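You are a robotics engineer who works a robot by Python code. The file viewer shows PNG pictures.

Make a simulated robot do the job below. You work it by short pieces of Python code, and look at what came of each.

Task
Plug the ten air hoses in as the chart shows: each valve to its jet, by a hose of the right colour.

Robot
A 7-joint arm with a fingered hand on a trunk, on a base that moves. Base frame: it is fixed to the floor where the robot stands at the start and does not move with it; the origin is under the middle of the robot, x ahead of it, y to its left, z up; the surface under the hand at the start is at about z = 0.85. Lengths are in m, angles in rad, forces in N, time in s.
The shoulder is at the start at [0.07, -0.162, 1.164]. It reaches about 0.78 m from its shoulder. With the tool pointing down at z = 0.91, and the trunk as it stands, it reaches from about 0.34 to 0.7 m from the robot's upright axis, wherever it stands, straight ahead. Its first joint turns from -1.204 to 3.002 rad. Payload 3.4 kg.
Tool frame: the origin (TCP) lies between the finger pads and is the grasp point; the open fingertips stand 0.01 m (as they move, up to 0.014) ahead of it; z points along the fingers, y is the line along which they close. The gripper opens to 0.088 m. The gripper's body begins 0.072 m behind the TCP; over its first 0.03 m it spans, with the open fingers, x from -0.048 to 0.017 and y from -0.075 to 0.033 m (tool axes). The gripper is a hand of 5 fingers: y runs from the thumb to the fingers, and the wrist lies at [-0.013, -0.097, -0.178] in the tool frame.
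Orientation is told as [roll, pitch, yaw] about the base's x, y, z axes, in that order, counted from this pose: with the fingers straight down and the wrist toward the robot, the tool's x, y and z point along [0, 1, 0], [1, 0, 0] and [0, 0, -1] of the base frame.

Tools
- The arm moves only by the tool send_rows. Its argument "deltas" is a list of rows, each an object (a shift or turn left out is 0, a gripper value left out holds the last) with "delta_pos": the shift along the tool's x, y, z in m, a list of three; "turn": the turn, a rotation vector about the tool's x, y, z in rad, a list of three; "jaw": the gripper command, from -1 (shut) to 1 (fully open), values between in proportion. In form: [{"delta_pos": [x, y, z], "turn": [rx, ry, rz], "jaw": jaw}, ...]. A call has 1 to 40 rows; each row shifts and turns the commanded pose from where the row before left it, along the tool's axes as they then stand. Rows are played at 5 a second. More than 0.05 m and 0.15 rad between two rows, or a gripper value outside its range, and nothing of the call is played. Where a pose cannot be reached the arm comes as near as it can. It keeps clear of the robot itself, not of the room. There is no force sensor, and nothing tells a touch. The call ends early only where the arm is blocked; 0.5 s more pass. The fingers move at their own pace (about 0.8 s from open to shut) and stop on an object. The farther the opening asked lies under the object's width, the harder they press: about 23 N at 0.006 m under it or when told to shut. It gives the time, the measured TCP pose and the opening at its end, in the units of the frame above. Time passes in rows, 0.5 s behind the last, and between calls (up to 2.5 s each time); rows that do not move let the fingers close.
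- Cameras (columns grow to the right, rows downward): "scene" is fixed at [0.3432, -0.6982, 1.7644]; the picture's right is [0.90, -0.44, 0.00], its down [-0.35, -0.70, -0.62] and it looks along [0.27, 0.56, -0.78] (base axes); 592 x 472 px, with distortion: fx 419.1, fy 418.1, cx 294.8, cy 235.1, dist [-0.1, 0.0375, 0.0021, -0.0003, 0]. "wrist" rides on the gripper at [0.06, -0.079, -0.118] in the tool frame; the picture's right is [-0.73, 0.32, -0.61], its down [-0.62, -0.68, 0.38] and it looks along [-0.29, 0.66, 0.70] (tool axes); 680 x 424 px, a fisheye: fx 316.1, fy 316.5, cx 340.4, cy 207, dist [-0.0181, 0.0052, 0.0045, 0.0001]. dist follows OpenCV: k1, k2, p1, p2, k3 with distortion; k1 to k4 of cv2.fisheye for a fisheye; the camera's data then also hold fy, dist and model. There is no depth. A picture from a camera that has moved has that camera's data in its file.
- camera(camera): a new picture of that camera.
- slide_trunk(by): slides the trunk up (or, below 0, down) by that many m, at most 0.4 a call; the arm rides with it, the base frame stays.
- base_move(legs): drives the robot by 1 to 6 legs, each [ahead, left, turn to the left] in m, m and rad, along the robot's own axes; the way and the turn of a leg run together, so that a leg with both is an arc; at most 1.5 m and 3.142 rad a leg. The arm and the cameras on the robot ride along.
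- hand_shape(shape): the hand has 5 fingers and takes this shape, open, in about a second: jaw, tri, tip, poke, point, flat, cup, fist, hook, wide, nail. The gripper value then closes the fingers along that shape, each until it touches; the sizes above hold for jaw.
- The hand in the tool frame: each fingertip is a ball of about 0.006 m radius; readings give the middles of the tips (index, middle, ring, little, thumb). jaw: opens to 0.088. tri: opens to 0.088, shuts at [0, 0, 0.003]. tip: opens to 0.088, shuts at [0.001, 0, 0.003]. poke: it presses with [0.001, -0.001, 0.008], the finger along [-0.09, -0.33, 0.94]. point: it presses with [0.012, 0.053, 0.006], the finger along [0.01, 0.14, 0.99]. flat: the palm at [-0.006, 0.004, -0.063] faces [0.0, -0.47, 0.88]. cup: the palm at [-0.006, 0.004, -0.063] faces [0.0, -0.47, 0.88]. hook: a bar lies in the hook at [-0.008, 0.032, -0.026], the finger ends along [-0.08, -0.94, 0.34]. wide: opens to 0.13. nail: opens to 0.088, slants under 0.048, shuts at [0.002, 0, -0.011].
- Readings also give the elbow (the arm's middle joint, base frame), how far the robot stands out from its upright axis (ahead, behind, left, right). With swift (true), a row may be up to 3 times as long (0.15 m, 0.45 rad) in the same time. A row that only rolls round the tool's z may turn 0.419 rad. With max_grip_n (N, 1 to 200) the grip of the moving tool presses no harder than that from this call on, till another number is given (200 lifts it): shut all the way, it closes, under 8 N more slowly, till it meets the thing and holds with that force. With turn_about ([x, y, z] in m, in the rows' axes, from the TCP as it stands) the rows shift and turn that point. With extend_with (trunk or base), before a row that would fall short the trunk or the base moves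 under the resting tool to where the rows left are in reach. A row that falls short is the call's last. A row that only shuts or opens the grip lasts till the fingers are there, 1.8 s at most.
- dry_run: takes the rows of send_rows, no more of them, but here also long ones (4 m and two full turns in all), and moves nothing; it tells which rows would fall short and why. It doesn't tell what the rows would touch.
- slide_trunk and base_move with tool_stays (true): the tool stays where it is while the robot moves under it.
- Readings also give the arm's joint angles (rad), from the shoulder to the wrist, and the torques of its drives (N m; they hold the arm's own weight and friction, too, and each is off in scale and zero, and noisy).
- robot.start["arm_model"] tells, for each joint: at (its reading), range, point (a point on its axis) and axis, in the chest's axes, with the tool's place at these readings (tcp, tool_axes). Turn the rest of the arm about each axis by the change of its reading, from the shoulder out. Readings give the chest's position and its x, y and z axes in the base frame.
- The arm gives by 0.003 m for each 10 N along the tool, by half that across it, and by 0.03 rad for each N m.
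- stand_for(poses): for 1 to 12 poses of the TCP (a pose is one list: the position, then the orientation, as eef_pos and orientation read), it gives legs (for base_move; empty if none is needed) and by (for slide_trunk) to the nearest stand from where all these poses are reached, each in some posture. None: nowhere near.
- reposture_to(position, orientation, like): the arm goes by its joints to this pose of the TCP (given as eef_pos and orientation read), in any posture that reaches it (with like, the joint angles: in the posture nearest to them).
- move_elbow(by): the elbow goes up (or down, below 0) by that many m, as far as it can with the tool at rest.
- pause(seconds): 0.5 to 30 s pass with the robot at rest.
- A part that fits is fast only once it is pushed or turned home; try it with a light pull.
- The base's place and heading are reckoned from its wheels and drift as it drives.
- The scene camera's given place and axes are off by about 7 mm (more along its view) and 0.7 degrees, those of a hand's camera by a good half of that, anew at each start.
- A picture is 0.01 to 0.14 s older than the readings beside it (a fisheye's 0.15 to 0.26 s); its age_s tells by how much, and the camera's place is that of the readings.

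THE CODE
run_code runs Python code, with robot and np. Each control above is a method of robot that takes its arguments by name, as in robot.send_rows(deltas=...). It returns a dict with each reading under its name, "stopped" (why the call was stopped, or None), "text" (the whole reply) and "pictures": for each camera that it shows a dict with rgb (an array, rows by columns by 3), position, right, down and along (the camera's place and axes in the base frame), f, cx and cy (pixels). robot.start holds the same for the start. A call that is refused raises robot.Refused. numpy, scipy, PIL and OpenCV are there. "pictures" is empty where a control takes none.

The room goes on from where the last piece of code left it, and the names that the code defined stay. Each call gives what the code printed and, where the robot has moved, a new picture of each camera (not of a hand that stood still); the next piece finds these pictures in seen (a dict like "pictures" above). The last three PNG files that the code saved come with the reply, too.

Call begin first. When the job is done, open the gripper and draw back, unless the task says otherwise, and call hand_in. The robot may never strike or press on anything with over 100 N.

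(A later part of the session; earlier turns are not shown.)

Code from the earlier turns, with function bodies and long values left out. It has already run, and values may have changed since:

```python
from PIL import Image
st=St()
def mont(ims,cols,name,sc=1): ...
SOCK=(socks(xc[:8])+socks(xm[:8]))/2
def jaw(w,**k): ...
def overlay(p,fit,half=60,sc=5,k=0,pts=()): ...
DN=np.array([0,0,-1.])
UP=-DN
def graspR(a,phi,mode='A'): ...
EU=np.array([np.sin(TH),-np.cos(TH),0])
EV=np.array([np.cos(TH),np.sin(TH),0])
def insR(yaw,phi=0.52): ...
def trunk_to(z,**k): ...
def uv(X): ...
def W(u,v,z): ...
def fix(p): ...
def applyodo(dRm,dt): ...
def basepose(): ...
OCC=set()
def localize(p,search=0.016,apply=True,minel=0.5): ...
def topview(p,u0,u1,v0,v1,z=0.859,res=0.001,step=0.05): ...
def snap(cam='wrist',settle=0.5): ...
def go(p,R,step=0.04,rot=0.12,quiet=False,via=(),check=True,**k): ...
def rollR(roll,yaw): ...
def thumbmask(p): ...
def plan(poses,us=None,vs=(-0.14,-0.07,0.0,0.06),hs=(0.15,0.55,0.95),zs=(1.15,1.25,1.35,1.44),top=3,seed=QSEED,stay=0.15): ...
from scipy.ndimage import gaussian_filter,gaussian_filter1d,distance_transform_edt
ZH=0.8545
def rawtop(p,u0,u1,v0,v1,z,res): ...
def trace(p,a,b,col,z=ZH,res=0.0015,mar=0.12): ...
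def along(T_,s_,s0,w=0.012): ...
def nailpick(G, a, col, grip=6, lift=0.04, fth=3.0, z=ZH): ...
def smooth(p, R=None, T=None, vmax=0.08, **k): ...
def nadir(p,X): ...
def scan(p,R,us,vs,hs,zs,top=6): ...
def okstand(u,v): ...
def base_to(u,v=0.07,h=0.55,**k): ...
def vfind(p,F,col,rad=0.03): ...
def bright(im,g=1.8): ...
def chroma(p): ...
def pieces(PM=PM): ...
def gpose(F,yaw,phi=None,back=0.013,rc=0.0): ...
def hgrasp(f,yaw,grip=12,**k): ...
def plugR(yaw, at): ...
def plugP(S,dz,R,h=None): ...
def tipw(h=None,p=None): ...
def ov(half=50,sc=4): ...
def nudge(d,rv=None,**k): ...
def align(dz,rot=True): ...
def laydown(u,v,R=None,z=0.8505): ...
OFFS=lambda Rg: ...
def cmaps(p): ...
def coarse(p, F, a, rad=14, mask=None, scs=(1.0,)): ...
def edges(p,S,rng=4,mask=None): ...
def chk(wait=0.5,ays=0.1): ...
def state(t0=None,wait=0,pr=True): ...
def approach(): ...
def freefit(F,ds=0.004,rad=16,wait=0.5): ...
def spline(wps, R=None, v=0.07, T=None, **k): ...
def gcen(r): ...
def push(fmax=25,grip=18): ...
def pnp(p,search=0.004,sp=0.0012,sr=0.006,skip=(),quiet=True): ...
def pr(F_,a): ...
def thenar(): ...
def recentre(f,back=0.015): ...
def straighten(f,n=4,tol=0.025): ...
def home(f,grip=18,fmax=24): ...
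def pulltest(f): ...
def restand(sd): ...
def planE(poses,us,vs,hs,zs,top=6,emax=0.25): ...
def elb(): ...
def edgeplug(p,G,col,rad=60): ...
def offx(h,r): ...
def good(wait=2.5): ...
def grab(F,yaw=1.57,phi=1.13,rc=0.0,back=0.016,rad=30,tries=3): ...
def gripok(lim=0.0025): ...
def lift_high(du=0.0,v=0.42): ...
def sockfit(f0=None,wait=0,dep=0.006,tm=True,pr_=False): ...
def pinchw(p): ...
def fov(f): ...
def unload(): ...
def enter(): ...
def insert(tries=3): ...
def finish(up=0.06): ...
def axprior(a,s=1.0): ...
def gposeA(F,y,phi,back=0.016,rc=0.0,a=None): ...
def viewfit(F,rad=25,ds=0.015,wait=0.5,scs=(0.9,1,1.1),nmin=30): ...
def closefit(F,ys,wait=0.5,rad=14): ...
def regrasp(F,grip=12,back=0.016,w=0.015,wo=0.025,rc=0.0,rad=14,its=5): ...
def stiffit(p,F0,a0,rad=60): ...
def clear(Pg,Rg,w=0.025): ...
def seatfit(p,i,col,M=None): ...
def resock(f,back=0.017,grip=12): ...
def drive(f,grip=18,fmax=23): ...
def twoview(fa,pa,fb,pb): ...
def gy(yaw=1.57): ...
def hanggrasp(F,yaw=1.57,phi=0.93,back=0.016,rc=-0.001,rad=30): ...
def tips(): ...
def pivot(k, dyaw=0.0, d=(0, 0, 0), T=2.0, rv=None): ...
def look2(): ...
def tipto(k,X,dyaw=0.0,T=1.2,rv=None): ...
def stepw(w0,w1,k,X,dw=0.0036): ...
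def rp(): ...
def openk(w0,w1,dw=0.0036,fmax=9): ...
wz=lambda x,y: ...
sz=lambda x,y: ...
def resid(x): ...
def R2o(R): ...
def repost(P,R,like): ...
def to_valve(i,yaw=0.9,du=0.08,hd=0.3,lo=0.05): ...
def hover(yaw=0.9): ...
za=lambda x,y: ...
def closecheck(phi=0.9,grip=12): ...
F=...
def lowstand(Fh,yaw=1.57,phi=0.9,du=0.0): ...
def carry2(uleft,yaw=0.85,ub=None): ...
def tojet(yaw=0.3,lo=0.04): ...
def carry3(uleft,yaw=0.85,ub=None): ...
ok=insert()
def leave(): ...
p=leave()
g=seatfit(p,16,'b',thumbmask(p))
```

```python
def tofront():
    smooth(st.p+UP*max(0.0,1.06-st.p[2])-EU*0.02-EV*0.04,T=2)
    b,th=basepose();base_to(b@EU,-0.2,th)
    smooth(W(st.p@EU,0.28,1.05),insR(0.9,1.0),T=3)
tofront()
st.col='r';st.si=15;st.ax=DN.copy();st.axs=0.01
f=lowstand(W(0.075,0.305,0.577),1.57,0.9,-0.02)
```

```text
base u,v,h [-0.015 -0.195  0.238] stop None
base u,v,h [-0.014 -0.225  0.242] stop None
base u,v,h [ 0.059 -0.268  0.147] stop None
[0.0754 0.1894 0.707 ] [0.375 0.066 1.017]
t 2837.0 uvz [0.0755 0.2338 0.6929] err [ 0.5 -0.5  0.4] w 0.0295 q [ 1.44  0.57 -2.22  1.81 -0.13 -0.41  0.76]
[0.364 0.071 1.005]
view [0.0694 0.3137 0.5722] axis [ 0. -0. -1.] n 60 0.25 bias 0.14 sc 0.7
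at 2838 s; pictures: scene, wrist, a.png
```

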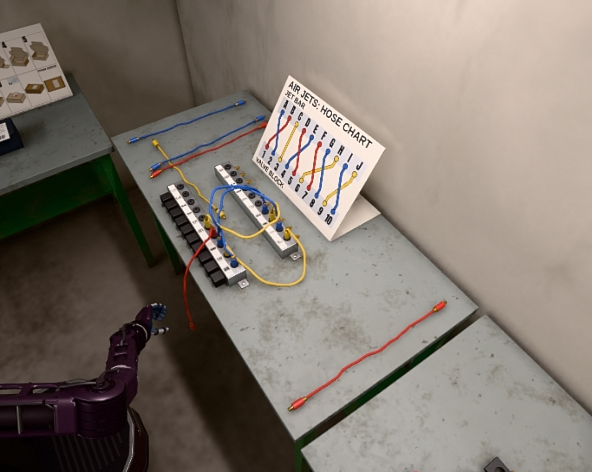

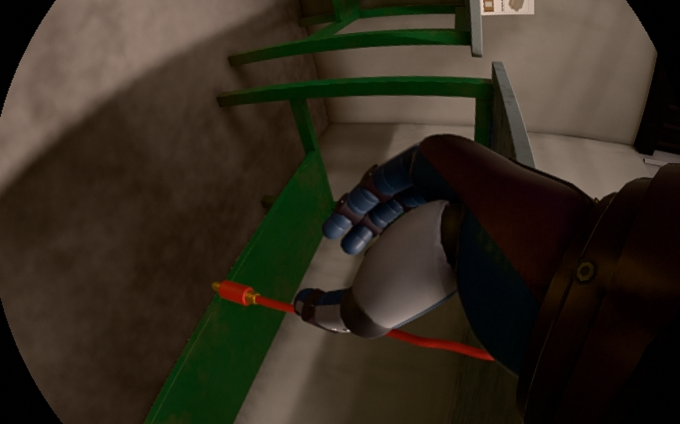

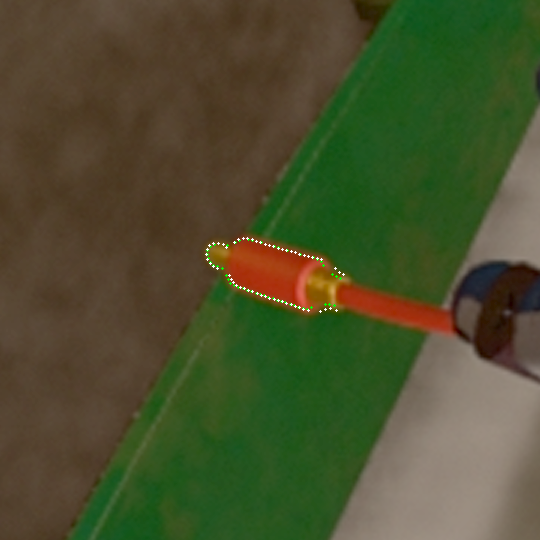

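```python
print(grab(f['F'],1.57,0.95,rc=-0.0008));print(st.r['fingertips'])
```

```text
view [0.0711 0.3114 0.576 ] axis [ 0.   -0.01 -1.  ] n 96 0.38 bias 0.17 sc 0.97
view [0.0688 0.3115 0.575 ] axis [-0.   -0.01 -1.  ] n 81 0.25 bias 0.19 sc 0.87
tri [0.0711 0.3091 0.5773] [ 0.  0. -1.] clear 14
view [0.0712 0.3097 0.5763] axis [ 0. -0. -1.] n 73 0.41 bias 0.23 sc 0.84
narrow err across 1.8 along 0.6 phi 54 axis [-0.   -0.02 -1.  ] 82 0.55 0.3 0.85
   free y -1.0 104
narrow err across -0.2 along -0.9 phi 54 axis [ 0.   -0.02 -1.  ] 74 0.44 0.36 0.76
inhand tip [19.4 -4.2 20.1] ay -0.125 phi 49.7 back 14.2 off [ 3.3  0.1 -2.8] n 83 rms 0.49 w 0.0056
inhand tip [13.2  0.1 13.2] ay -0.003 phi 41.8 back 5.6 off [ 1.1 -0.  -1.2] n 8 rms 0.21 w 0.0002
POOR off 4.3 1.7 dy 3.4 w 0.0002
rc 0.0007183745161476919
narrow err across 1.1 along -0.6 phi 54 axis [ 0.01 -0.02 -1.  ] 72 0.46 0.36 0.56
   free y 0.2 85
narrow err across 2.6 along -0.2 phi 54 axis [-0.01 -0.03 -1.  ] 75 0.47 0.35 0.77
   free y -2.1 86
narrow err across -1.6 along -0.2 phi 54 axis [ 0.03  0.   -1.  ] 73 0.54 0.42 0.72
   free y 2.8 94
narrow err across 0.7 along -0.8 phi 54 axis [ 0.01 -0.02 -1.  ] 75 0.48 0.37 0.72
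inhand tip [16.6 -2.5 23.2] ay -0.168 phi 52.3 back 15.3 off [ 1.5  0.  -1.1] n 80 rms 0.71 w 0.0104
inhand tip [16.4 -1.4 24.4] ay -0.133 phi 52.4 back 15.9 off [ 0.6  0.  -0.5] n 78 rms 0.67 w 0.0091
POOR off 1.9 0.8 dy 3.7 w 0.0091
rc 0.001969095594429474
narrow err across 1.1 along -0.6 phi 54 axis [ 0.03 -0.   -1.  ] 74 0.74 0.44 0.73
   free y -0.4 75
narrow err across 0.5 along -0.5 phi 54 axis [ 0.03  0.01 -1.  ] 73 0.73 0.45 0.7
inhand tip [15.4 -2.6 25.3] ay -0.15 phi 52.1 back 16.1 off [-0.7  0.1  0.6] n 79 rms 0.36 w 0.011
inhand tip [15.8 -2.2 25.2] ay -0.131 phi 51.9 back 15.6 off [-0.9  0.   0.7] n 74 rms 0.43 w 0.0109
GOOD off -0.9 -1.1 dy -0.6 w 0.0109
True
[[0.0053, 0.0108, 0.0036], [-0.0085, 0.0114, 0.003], [-0.0231, 0.0061, 0.0007], [-0.0367, 0.0077, -0.011], [0.0009, -0.0103, 0.0022]]
at 2896 s; pictures: scene, wrist, b.png, a.png
```

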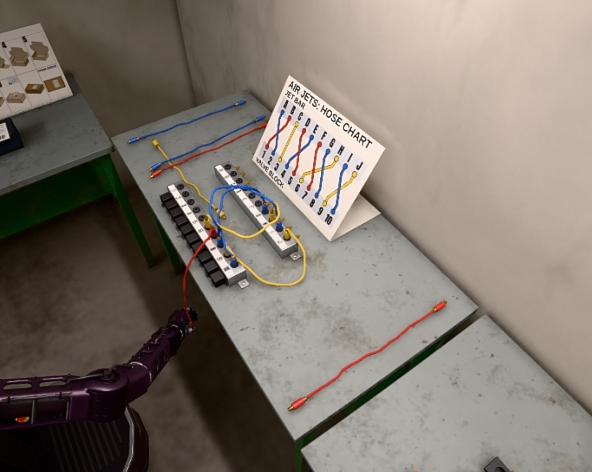

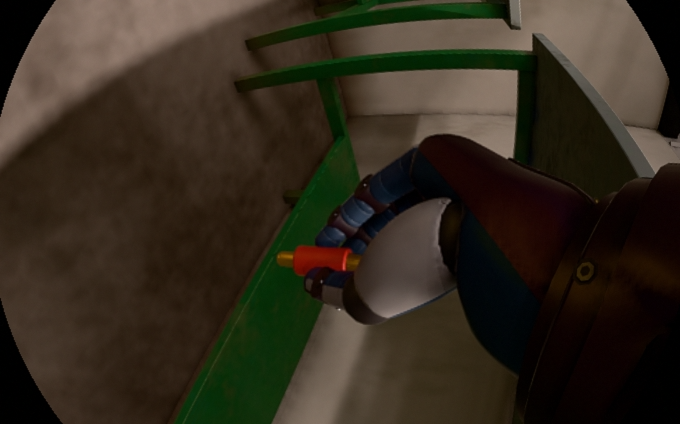

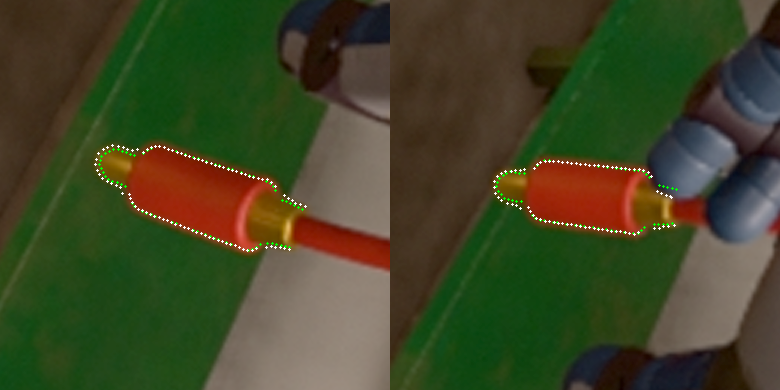

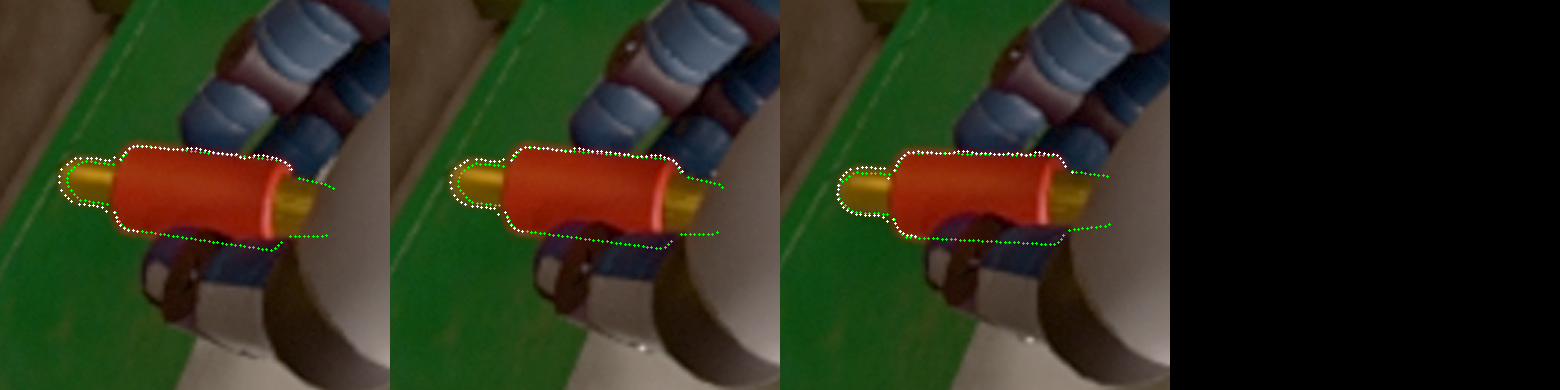

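```python
def carry1(ub):
    u=st.p@EU;z=st.p[2];R=plugR(1.15,st.h['at'])
    spline([W(u-0.008,0.28,z+0.04),W(u-0.02,0.245,max(0.71,z+0.09)),W(u-0.03,0.235,0.77)],R,v=0.05);gripok()
    trunk_to(1.30);gripok();smooth(st.p+UP*0.04+EV*0.02,T=1.6)
    base_to(max(-0.32,ub),-0.25,0.15);gripok();print(uv(st.p))
def carry3(uleft,yaw=0.85,ub=None):
    u=st.p@EU;R=plugR(yaw,st.h['at'])
    spline([W((u+uleft)/2,0.32,1.08),W(uleft,0.43,1.10)],R,v=0.06);gripok()
    base_to(max(-0.32,SOCK[st.si]@EU-0.06) if ub is None else ub,-0.08,0.22,tool_stays=True);print(st.r['joint angles'],elb())
    h=chk(0.5);localize(st.hp,search=0.018,minel=0.35)
carry1(-0.04);carry3(-0.09);print(np.array(st.r['fingertips'])[[0,1,4]].tolist())
```

```text
inhand tip [14.2 -1.2 27.1] ay -0.082 phi 55.8 back 16.2 off [-1.3 -0.1  0.9] n 70 rms 0.33 w 0.01
inhand tip [15.9 -1.9 25.9] ay -0.111 phi 51.4 back 16.6 off [-0.8 -0.1  0.6] n 75 rms 0.46 w 0.0099
base u,v,h [-0.039 -0.255  0.15 ] stop None
inhand tip [16.3 -1.9 25.4] ay -0.116 phi 50.3 back 16.7 off [-0.6  0.   0.5] n 76 rms 0.43 w 0.0085
[-0.0573  0.2723  1.0513]
inhand tip [15.3 -1.5 26.2] ay -0.098 phi 52.7 back 16.7 off [-0.4 -0.   0.3] n 72 rms 0.53 w 0.0082
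base u,v,h [-0.067 -0.08   0.219] stop None
[1.756, 0.428, -1.997, 2.171, 0.487, -1.391, 1.058] [0.168 0.301 1.332]
inhand tip [14.5 -1.1 27.6] ay -0.089 phi 54.7 back 17.2 off [-1.4  0.   1. ] n 53 rms 0.38 w 0.0071
localize n 10 shift mm [-0.5864  2.0076] rot 0.0007 rms mm 0.25
[[0.006, 0.0114, 0.0042], [-0.0099, 0.0101, 0.0035], [0.0, -0.0098, 0.0014]]
at 2916 s; pictures: scene, wrist
```

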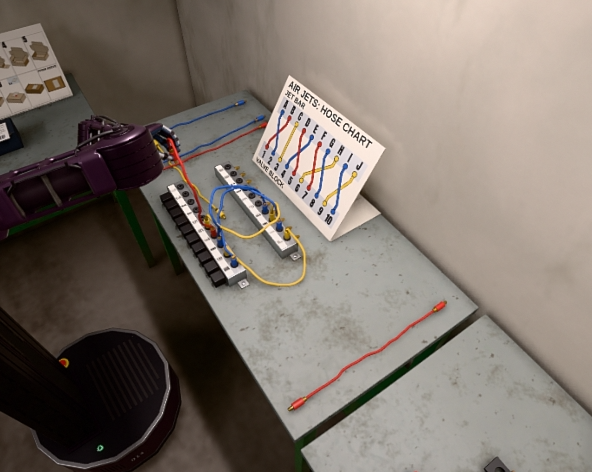

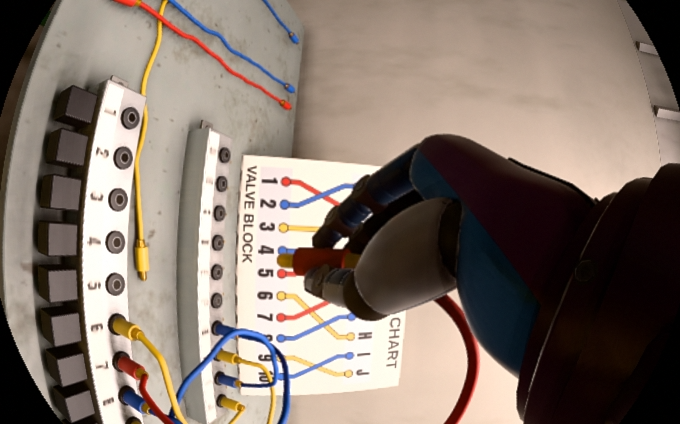

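```python
tojet(0.3);hover(0.3);state(wait=0.5)
```

```text
inhand tip [12.4 -1.6 27.7] ay -0.102 phi 59.3 back 16.1 off [-0.8 -0.1  0.5] n 70 rms 0.34 w 0.007
localize n 3 shift mm [-0.2714  0.8279] rot 0.0002 rms mm 0.13
tip [-39.2   0.2  50.7] a [0.08 0.01] tt [12.4 -1.6 27.7] phi 59 F [0. 0. 0.] z 80.5 w 0.007 n 70 0.33
[1.412, 0.08, -2.019, 0.908, 0.661, -1.033, 0.97] [0.06  0.306 1.232] -1.0
tip [ 1.2  0.1 18.1] a [ 0.01 -0.01] tt [11.6 -2.  28.5] phi 59 F [0. 0. 0.] z 48.5 w 0.0073 n 71 0.39
[1.358, 0.209, -1.995, 0.962, 0.585, -0.92, 1.026] -1.8 [[0.005, 0.0099, 0.0032], [-0.0096, 0.0108, 0.0044], [-0.0009, -0.01, 0.0017]]
tip [ 1.   0.1 18.2] a [ 0.01 -0.  ] tt [11.7 -2.  28.4] phi 59 F [0. 0. 0.] z 48.6 w 0.0073 n 71 0.45
at 2926 s; pictures: scene, wrist, a.png
```

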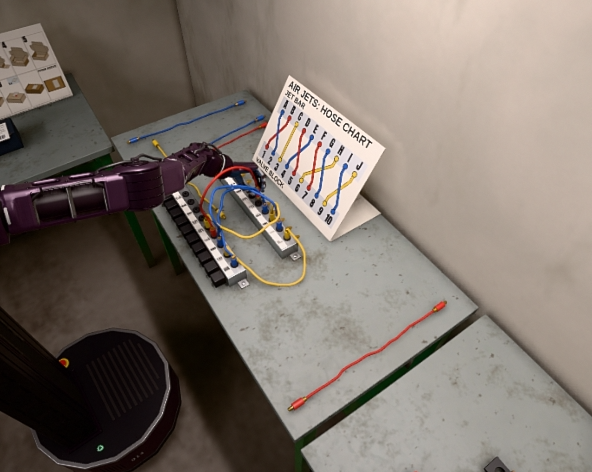

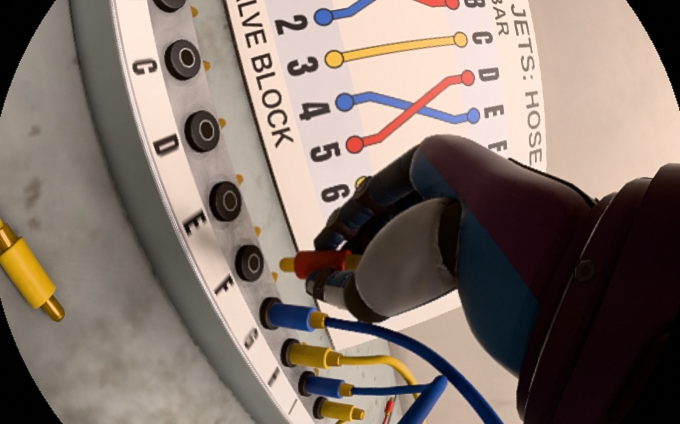

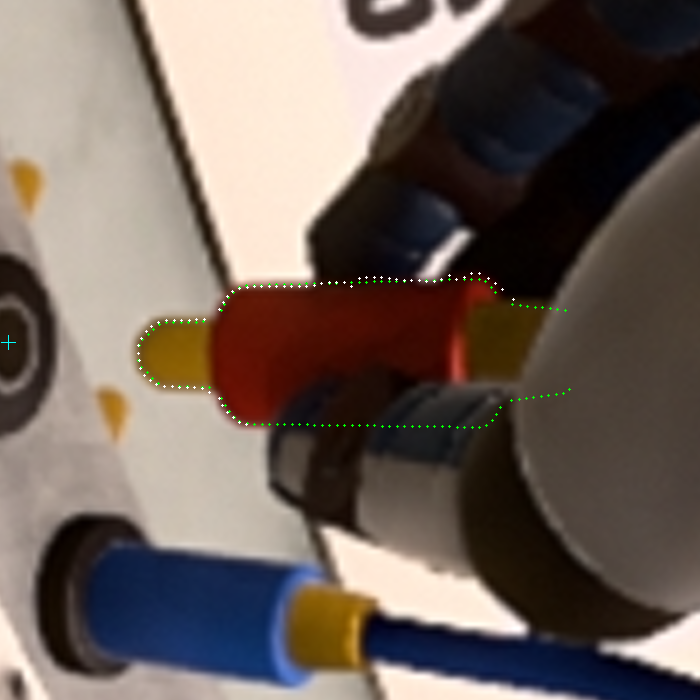

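```python
ok=insert();print(ok,np.array(st.r['fingertips'])[[0,1,4]].tolist())
```

```text
tip [-0.6 -1.8  6.7] a [-0.01 -0.02] tt [12.1 -2.4 27.8] phi 58 F [0. 0. 0.] z 36.9 w 0.0073 n 74 0.39
tip [-0.6  0.7  2.8] a [-0.    0.04] tt [12.7 -1.8 27.6] phi 58 F [0. 0. 0.] z 32.9 w 0.0072 n 71 0.63
tip [1.5 0.5 3.5] a [0.01 0.04] tt [12.1 -2.  27.7] phi 59 F [0. 0. 0.] z 33.4 w 0.0072 n 66 0.44
tip [-0.3 -0.1  3.3] a [0.01 0.04] tt [12.1 -1.9 27.7] phi 59 F [0. 0. 0.] z 33.2 w 0.0072 n 69 0.42
pnp: none
in dep/dz/F 0.2/0.1/1.0 0.4/0.2/1.4 2.5/2.3/2.3 3.8/3.9/3.0 3.7/4.0/5.5 tip [ 1.1 -0.  -3.7]
home dep/F/zp/tilt/e 4.8/6/23.6/0.03/0.2 6.2/7/22.1/0.03/0.7 6.9/9/21.5/0.04/0.4 7.7/11/20.7/0.04/0.5 8.5/13/19.5/0.04/0.7 11.4/10/16.4/0.05/0.5 12.3/12/15.5/0.05/0.6 12.9/16/14.6/0.03/0.5
True [[0.0032, 0.0096, 0.0042], [-0.0114, 0.0097, 0.0039], [-0.0007, -0.0097, 0.0024]]
at 2941 s; pictures: scene, wrist, a.png
```

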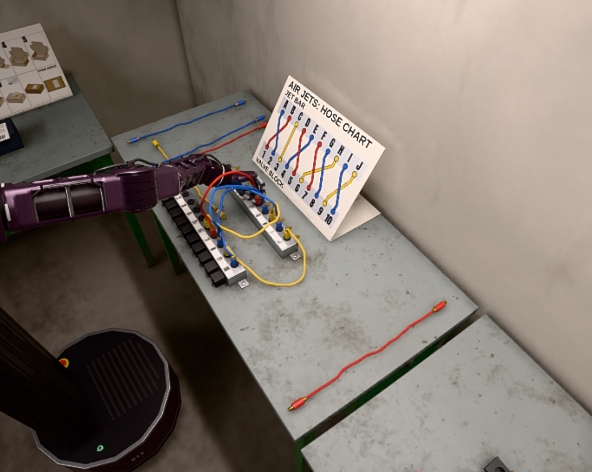

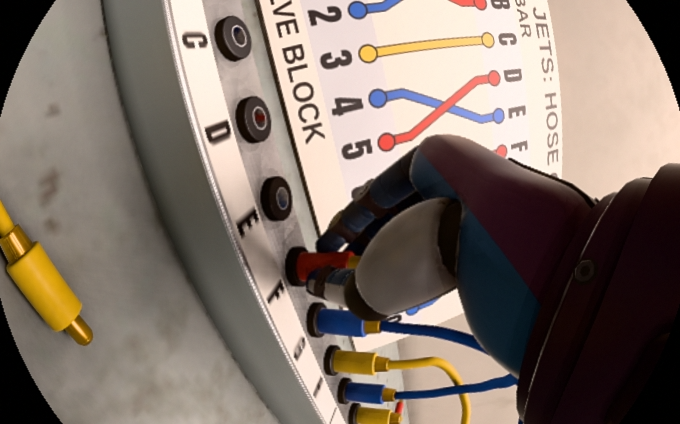

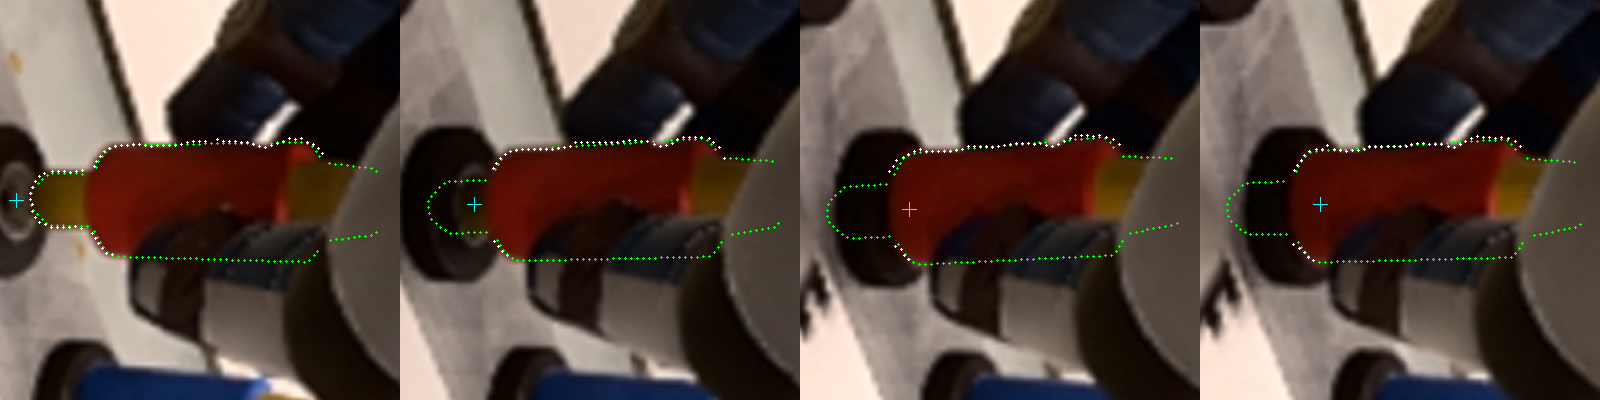

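```python
finish(0.022)
p=leave()
ims=[]
for i,c in ((15,'r'),(16,'b'),(17,'y')):
    g=seatfit(p,i,c,thumbmask(p));print(i,round(g['gap'],1),np.round(uv(g['a'])[:2],3),g['n'],round(g['rms'],2))
mont([bright(overlay(p,dict(F=SOCK[15],a=DN),50,7,0,[SOCK[15]]),1.5)],1,'a.png');print(OCC)
```

```text
pull -3.8 N, depth 12.9 -> 13.1
dep 12.7 axis [-0.037 -0.004] n 67 0.25 tcp [-3.7 -2.5 35.2]
15 -0.8 [-0.036  0.043] 53 0.62
16 -0.4 [-0.031  0.052] 49 0.74
17 -1.0 [-0.016  0.031] 48 0.48
{5, 6, 7, 8, 9, 15, 16, 17, 18, 19}
at 2952 s; pictures: scene, wrist, b.png, a.png
```

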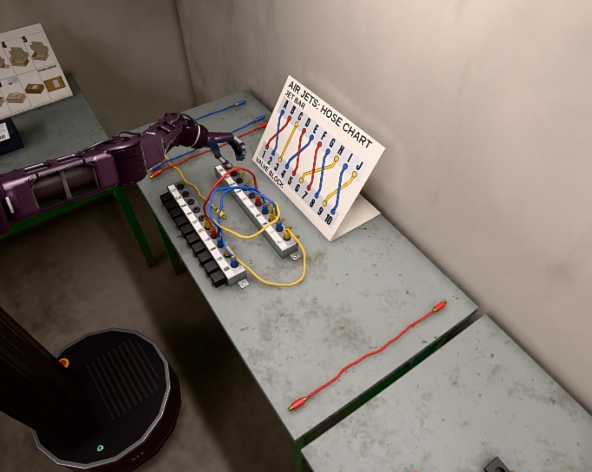

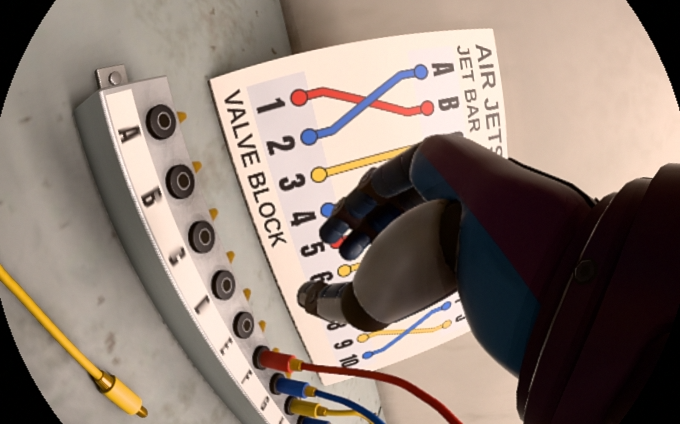

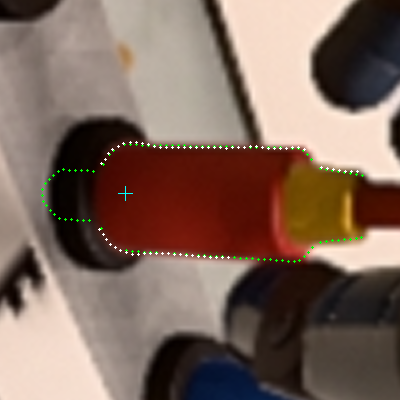

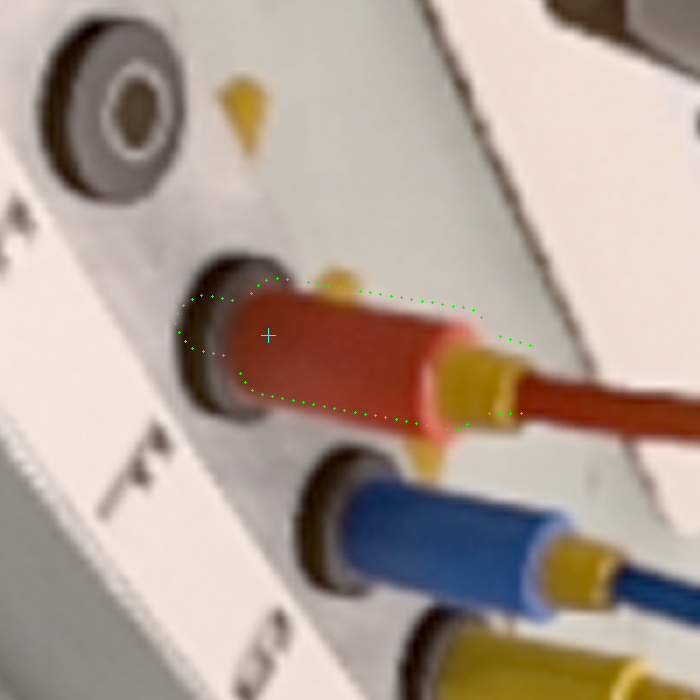

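```python
tofront()
st.r=robot.hand_shape(shape='nail');jaw(0.018);st.col='r'
G=W(0.515,0.50,ZH);Rg=rollR(0,1.57)
sd,qs=plan([(G+UP*0.1,Rg),(G,Rg),(W(0.44,0.385,0.86),rollR(0,1.9))],us=np.arange(0.3,0.65,0.08),vs=(-0.14,-0.07,0),hs=(0.1,0.35,0.6,0.9),zs=(1.3,1.38),top=4)
```

```text
base u,v,h [-0.07  -0.203  0.223] stop None
stand [0.38 0.   0.6  1.3 ] m 0.49 [[0.3, 1.4, -0.7, 1.6, 2.0, -0.9, -1.2], [0.2, 1.1, -0.8, 1.8, 1.6, -0.8, -1.2]]
stand [0.46 0.   0.35 1.38] m 0.49 [[0.8, 0.8, -1.1, 1.4, 1.7, -0.9, -1.1], [0.6, 0.6, -1.2, 1.4, 1.5, -0.9, -1.3]]
stand [0.46 0.   0.6  1.3 ] m 0.56 [[0.6, 1.2, -0.9, 1.7, 1.8, -0.9, -0.9], [0.5, 1.0, -1.1, 1.8, 1.4, -0.8, -1.0]]
stand [0.46 0.   0.6  1.38] m 0.56 [[0.5, 1.1, -0.9, 1.5, 1.7, -0.8, -1.1], [0.3, 0.8, -1.0, 1.5, 1.5, -0.8, -1.2]]
at 2962 s; pictures: scene, wrist
```

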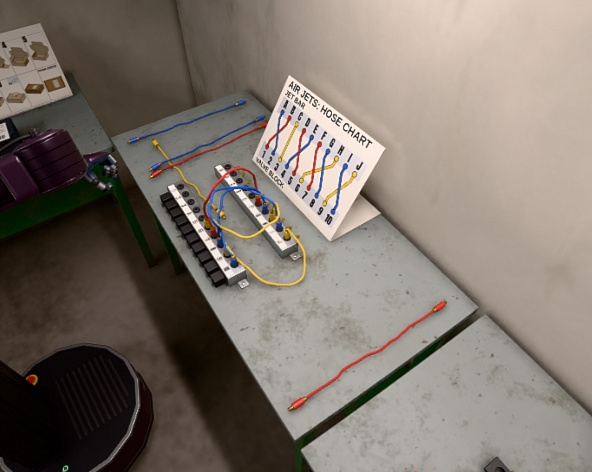

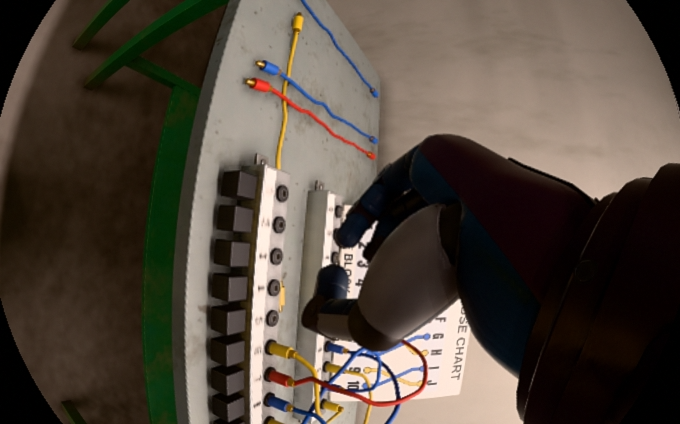

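```python
trunk_to(1.36)
base_to(0.38,-0.20,0.25);base_to(0.46,-0.04,0.5);print(uv(st.p))
go(W(0.49,0.47,1.0),rollR(0,1.57),step=0.03,rot=0.1)
p=snap()
def edgefix(p,us=(0.3,0.56)):
    # shift the frame along v so that the table's front edge reads 0.355
    res=0.0005;im=rawtop(p,us[0],us[1],0.325,0.385,0.851,res).astype(float).mean(2);g_=gaussian_filter1d(np.median(im,1),2);d_=-np.diff(g_);k=d_.argmax();v=0.385-(k+0.5)*res
    print('edge at',round(v,4));return v
ve=edgefix(p,(0.35,0.48))
Image.fromarray(topview(p,0.25,0.62,0.3,0.7,z=0.853,res=0.0006)).save('a.png')
```

```text
base u,v,h [ 0.372 -0.196  0.257] stop None
base u,v,h [ 0.456 -0.041  0.507] stop None
[0.2686 0.4017 1.1132]
t 2971.1 uvz [0.4894 0.4706 1.0023] err [0.5 0.7 2.3] w 0.0182 q [ 1.36  1.   -1.98  1.57  2.12 -0.53 -1.09]
edge at 0.3508
at 2972 s; pictures: scene, wrist, a.png
```

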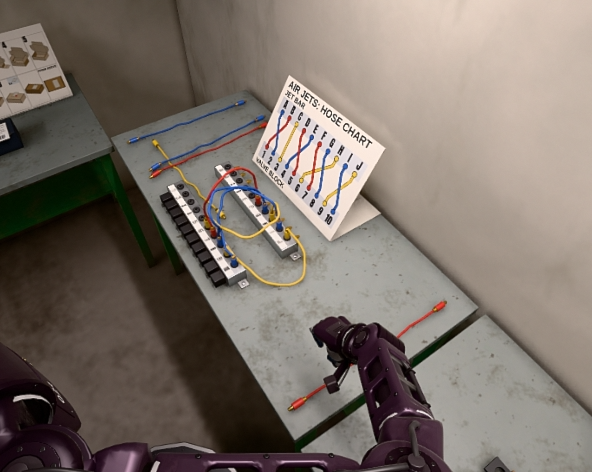

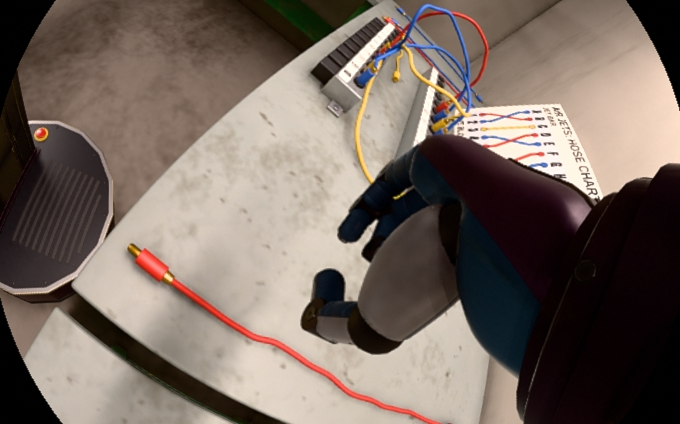

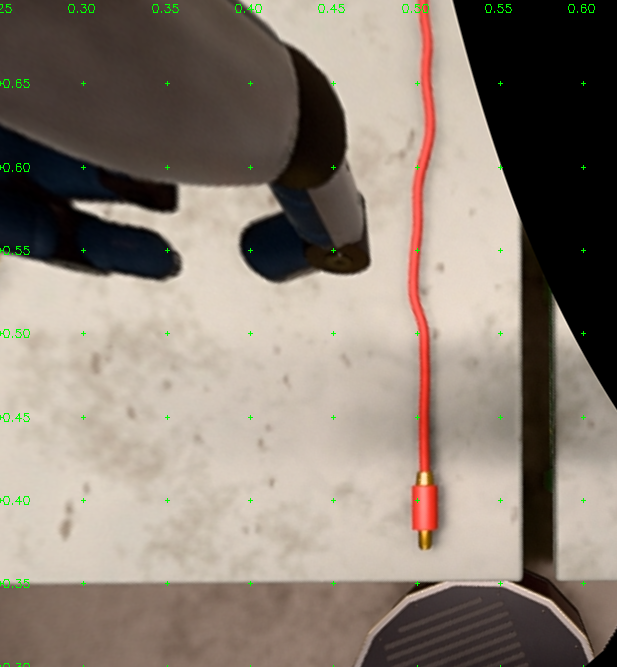

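```python
applyodo(np.eye(3),EV*0.004);fix(p)
T_,s_=trace(p,(0.505,0.421),(0.50,0.6),'r',mar=0.04);G,d=along(T_,s_,0.07);a=-d;print(uv(G),uv(a))
go(G+UP*0.07,graspR(a,0,'B'),quiet=True)
nailpick(G,a,'r',lift=0.05)
smooth(st.p+UP*0.10-EU*0.04+EV*0.03,T=1.6);p=snap(settle=1)
```

```text
[0.505  0.4925 0.8545] [ 0.0342 -0.9994 -0.    ]
hose [0.5047 0.4925 0.8545] [ 0.0189 -0.9998  0.    ] 0.0068 48
dy -1.2 32
touch [(-2.6, -0.2), (-3.4, 0.0), (-4.2, 2.4), (-5.0, 3.3)] z 0.8453
w 0.0001 0.0001 [ 0.0033  0.0017 -0.0104  0.0019 -0.0129 -0.0114]
at 2991 s; pictures: scene, wrist, a.png
```

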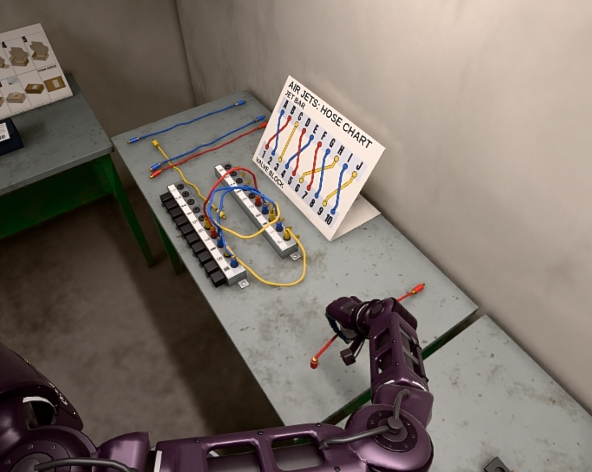

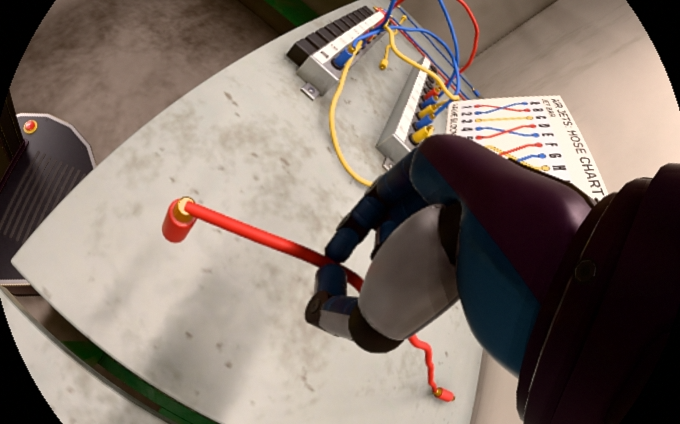

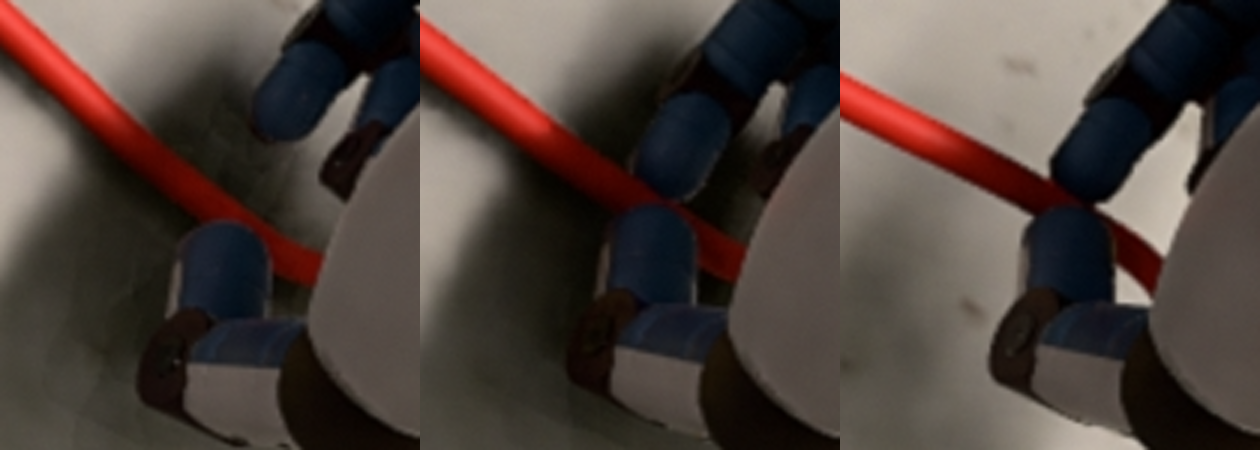

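```python
P=W(0.45,0.386,0)
smooth(np.r_[P[:2],0.93],rollR(0,1.57),T=3);smooth(np.r_[P[:2],0.8505],T=2.2)
p=snap(settle=1.0);Fh=edgeplug(p,(0.45,0.386),'r');ps=snap('scene',0)
mont([overlay(p,dict(F=Fh,a=DN),70,4)],1,'a.png')
```

```text
edge plug [0.4639 0.3124 0.803 ] 0.56
at 2999 s; pictures: scene, wrist, a.png
```

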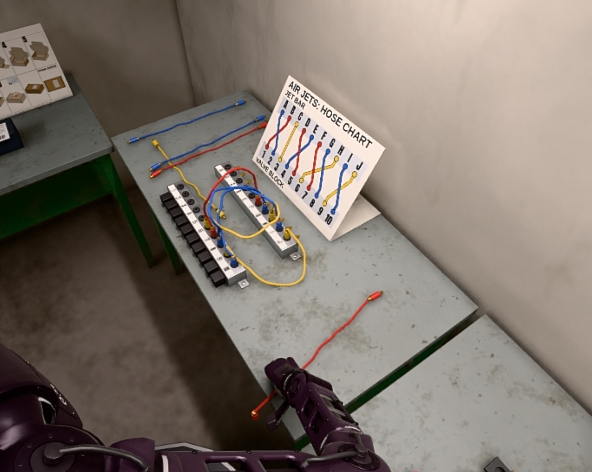

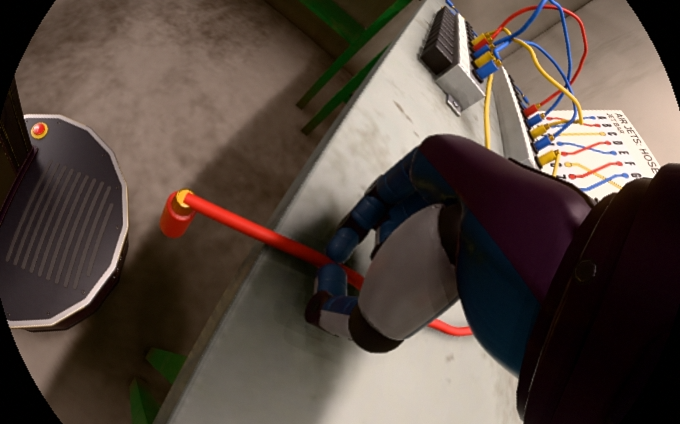

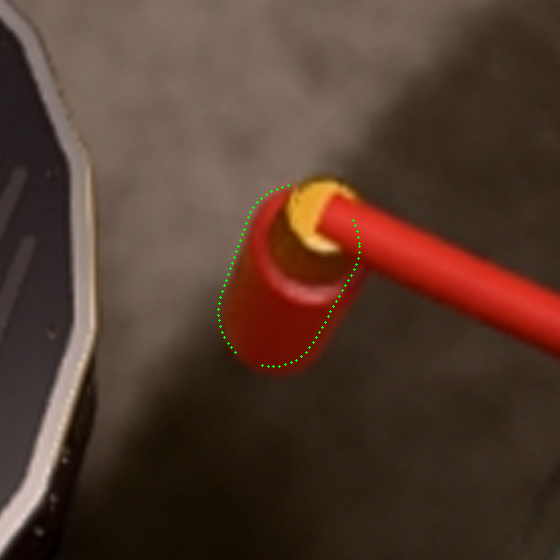

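```python
jaw(0.022);smooth(st.p+UP*0.05,T=1.6);p=snap(settle=1.0);Fh=edgeplug(p,(0.455,0.386),'r')
st.ax=DN.copy();st.axs=0.01;st.tol=0.0006
st.r=robot.hand_shape(shape='tri');jaw(0.03)
Pg,Rg=gpose(Fh,1.57,1.13);go(Pg+UP*0.11-EV*0.02,Rg,step=0.03,rot=0.1)
base_to(0.50,-0.10,0.35,tool_stays=True)
print(grab(Fh,1.57,1.13,rc=0.001));print(st.r['fingertips'])
```

```text
edge plug [0.4648 0.3145 0.803 ] 0.5
t 3008.3 uvz [0.4648 0.2916 0.9272] err [-1.9 -0.3 -1.6] w 0.03 q [ 0.35  1.05 -1.41  2.24 -0.14 -0.72  0.33]
base u,v,h [ 0.504 -0.095  0.349] stop None
view [0.4676 0.3152 0.8083] axis [ 0.   -0.01 -1.  ] n 90 0.22 bias 0.34 sc 0.88
view [0.4664 0.3185 0.8066] axis [ 0. -0. -1.] n 76 0.5 bias 0.21 sc 0.83
tri [0.467  0.3173 0.8071] [ 0.  0. -1.] clear 2
view [0.4683 0.3165 0.8068] axis [ 0. -0. -1.] n 56 0.36 bias 0.45 sc 0.67
narrow err across 0.1 along -0.4 phi 65 axis [ 0.03 -0.01 -1.  ] 62 0.32 0.3 0.69
inhand tip [ 8.6 -2.4 28.3] ay -0.091 phi 69.2 back 15.0 off [-0.7  0.1  0.3] n 67 rms 0.47 w 0.0069
inhand tip [ 6.7 -2.5 28.6] ay -0.08 phi 72.4 back 15.1 off [-0.7  0.   0.2] n 64 rms 0.36 w 0.0071
GOOD off -0.7 -0.8 dy -1.7 w 0.0071
True
[[0.0067, 0.0071, 0.0028], [-0.0087, 0.0088, 0.0032], [-0.0211, -0.0045, -0.0547], [-0.0303, -0.005, -0.0596], [-0.0007, -0.0106, 0.0016]]
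at 3027 s; pictures: scene, wrist, b.png, a.png
```

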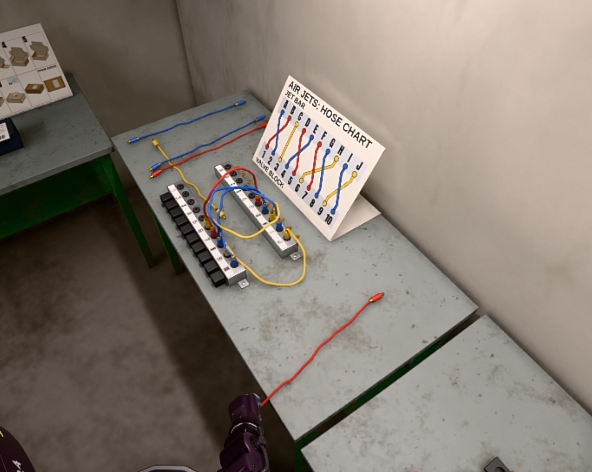

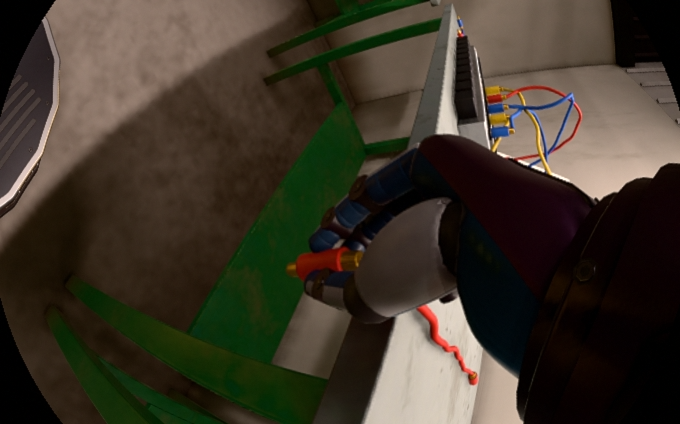

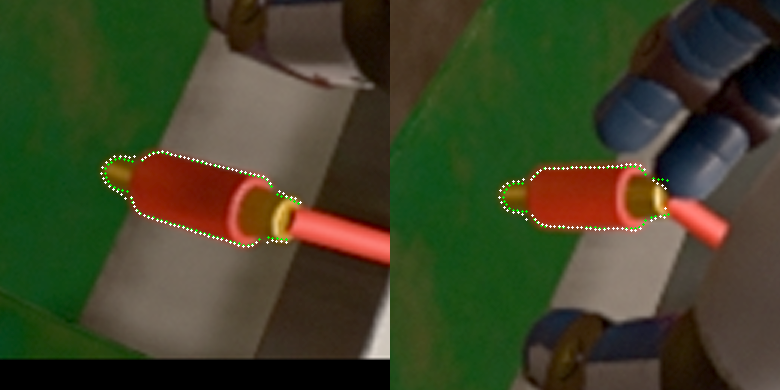

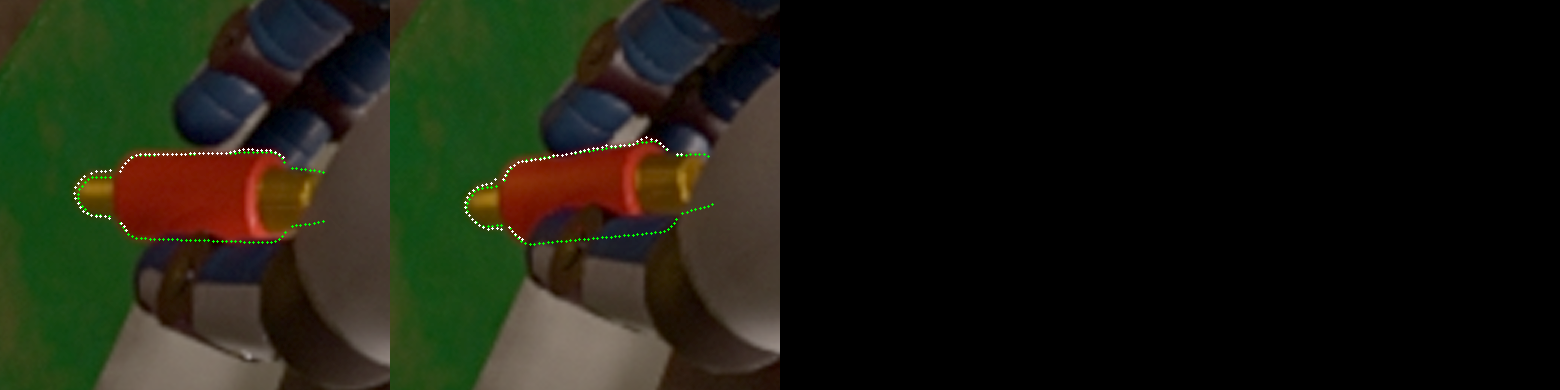

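```python
F=st.h['F'];jaw(0.025);regrasp(F,rc=0.0001,back=0.0165,its=6);print(good(),st.r['fingertips'])
```

```text
narrow err across 1.6 along -0.8 phi 65 axis [ 0.07  0.04 -1.  ] 69 0.7 0.36 0.78
   free y -0.5 95
narrow err across 2.0 along 0.7 phi 65 axis [ 0.03 -0.01 -1.  ] 71 0.65 0.35 0.91
   free y 0.2 102
narrow err across 1.2 along 0.7 phi 65 axis [ 0.03 -0.   -1.  ] 71 0.71 0.27 0.92
   free y -0.3 95
narrow err across -2.2 along 2.0 phi 65 axis [ 0.04  0.02 -1.  ] 68 0.62 0.33 0.72
   free y 2.9 97
narrow err across -1.0 along 1.4 phi 65 axis [ 0.07  0.04 -1.  ] 72 0.59 0.39 0.74
   free y 2.0 97
narrow err across 2.4 along 0.6 phi 65 axis [ 0.04 -0.01 -1.  ] 71 0.71 0.36 0.9
   free y -0.7 102
Traceback (most recent call last):
  File "code325", line 1, in <module>
    F=st.h['F'];jaw(0.025);regrasp(F,rc=0.0001,back=0.0165,its=6);print(good(),st.r['fingertips'])
                           ~~~~~~~^^^^^^^^^^^^^^^^^^^^^^^^^^^^^^^
RuntimeError: not centred
at 3061 s; pictures: scene, wrist, a.png
```

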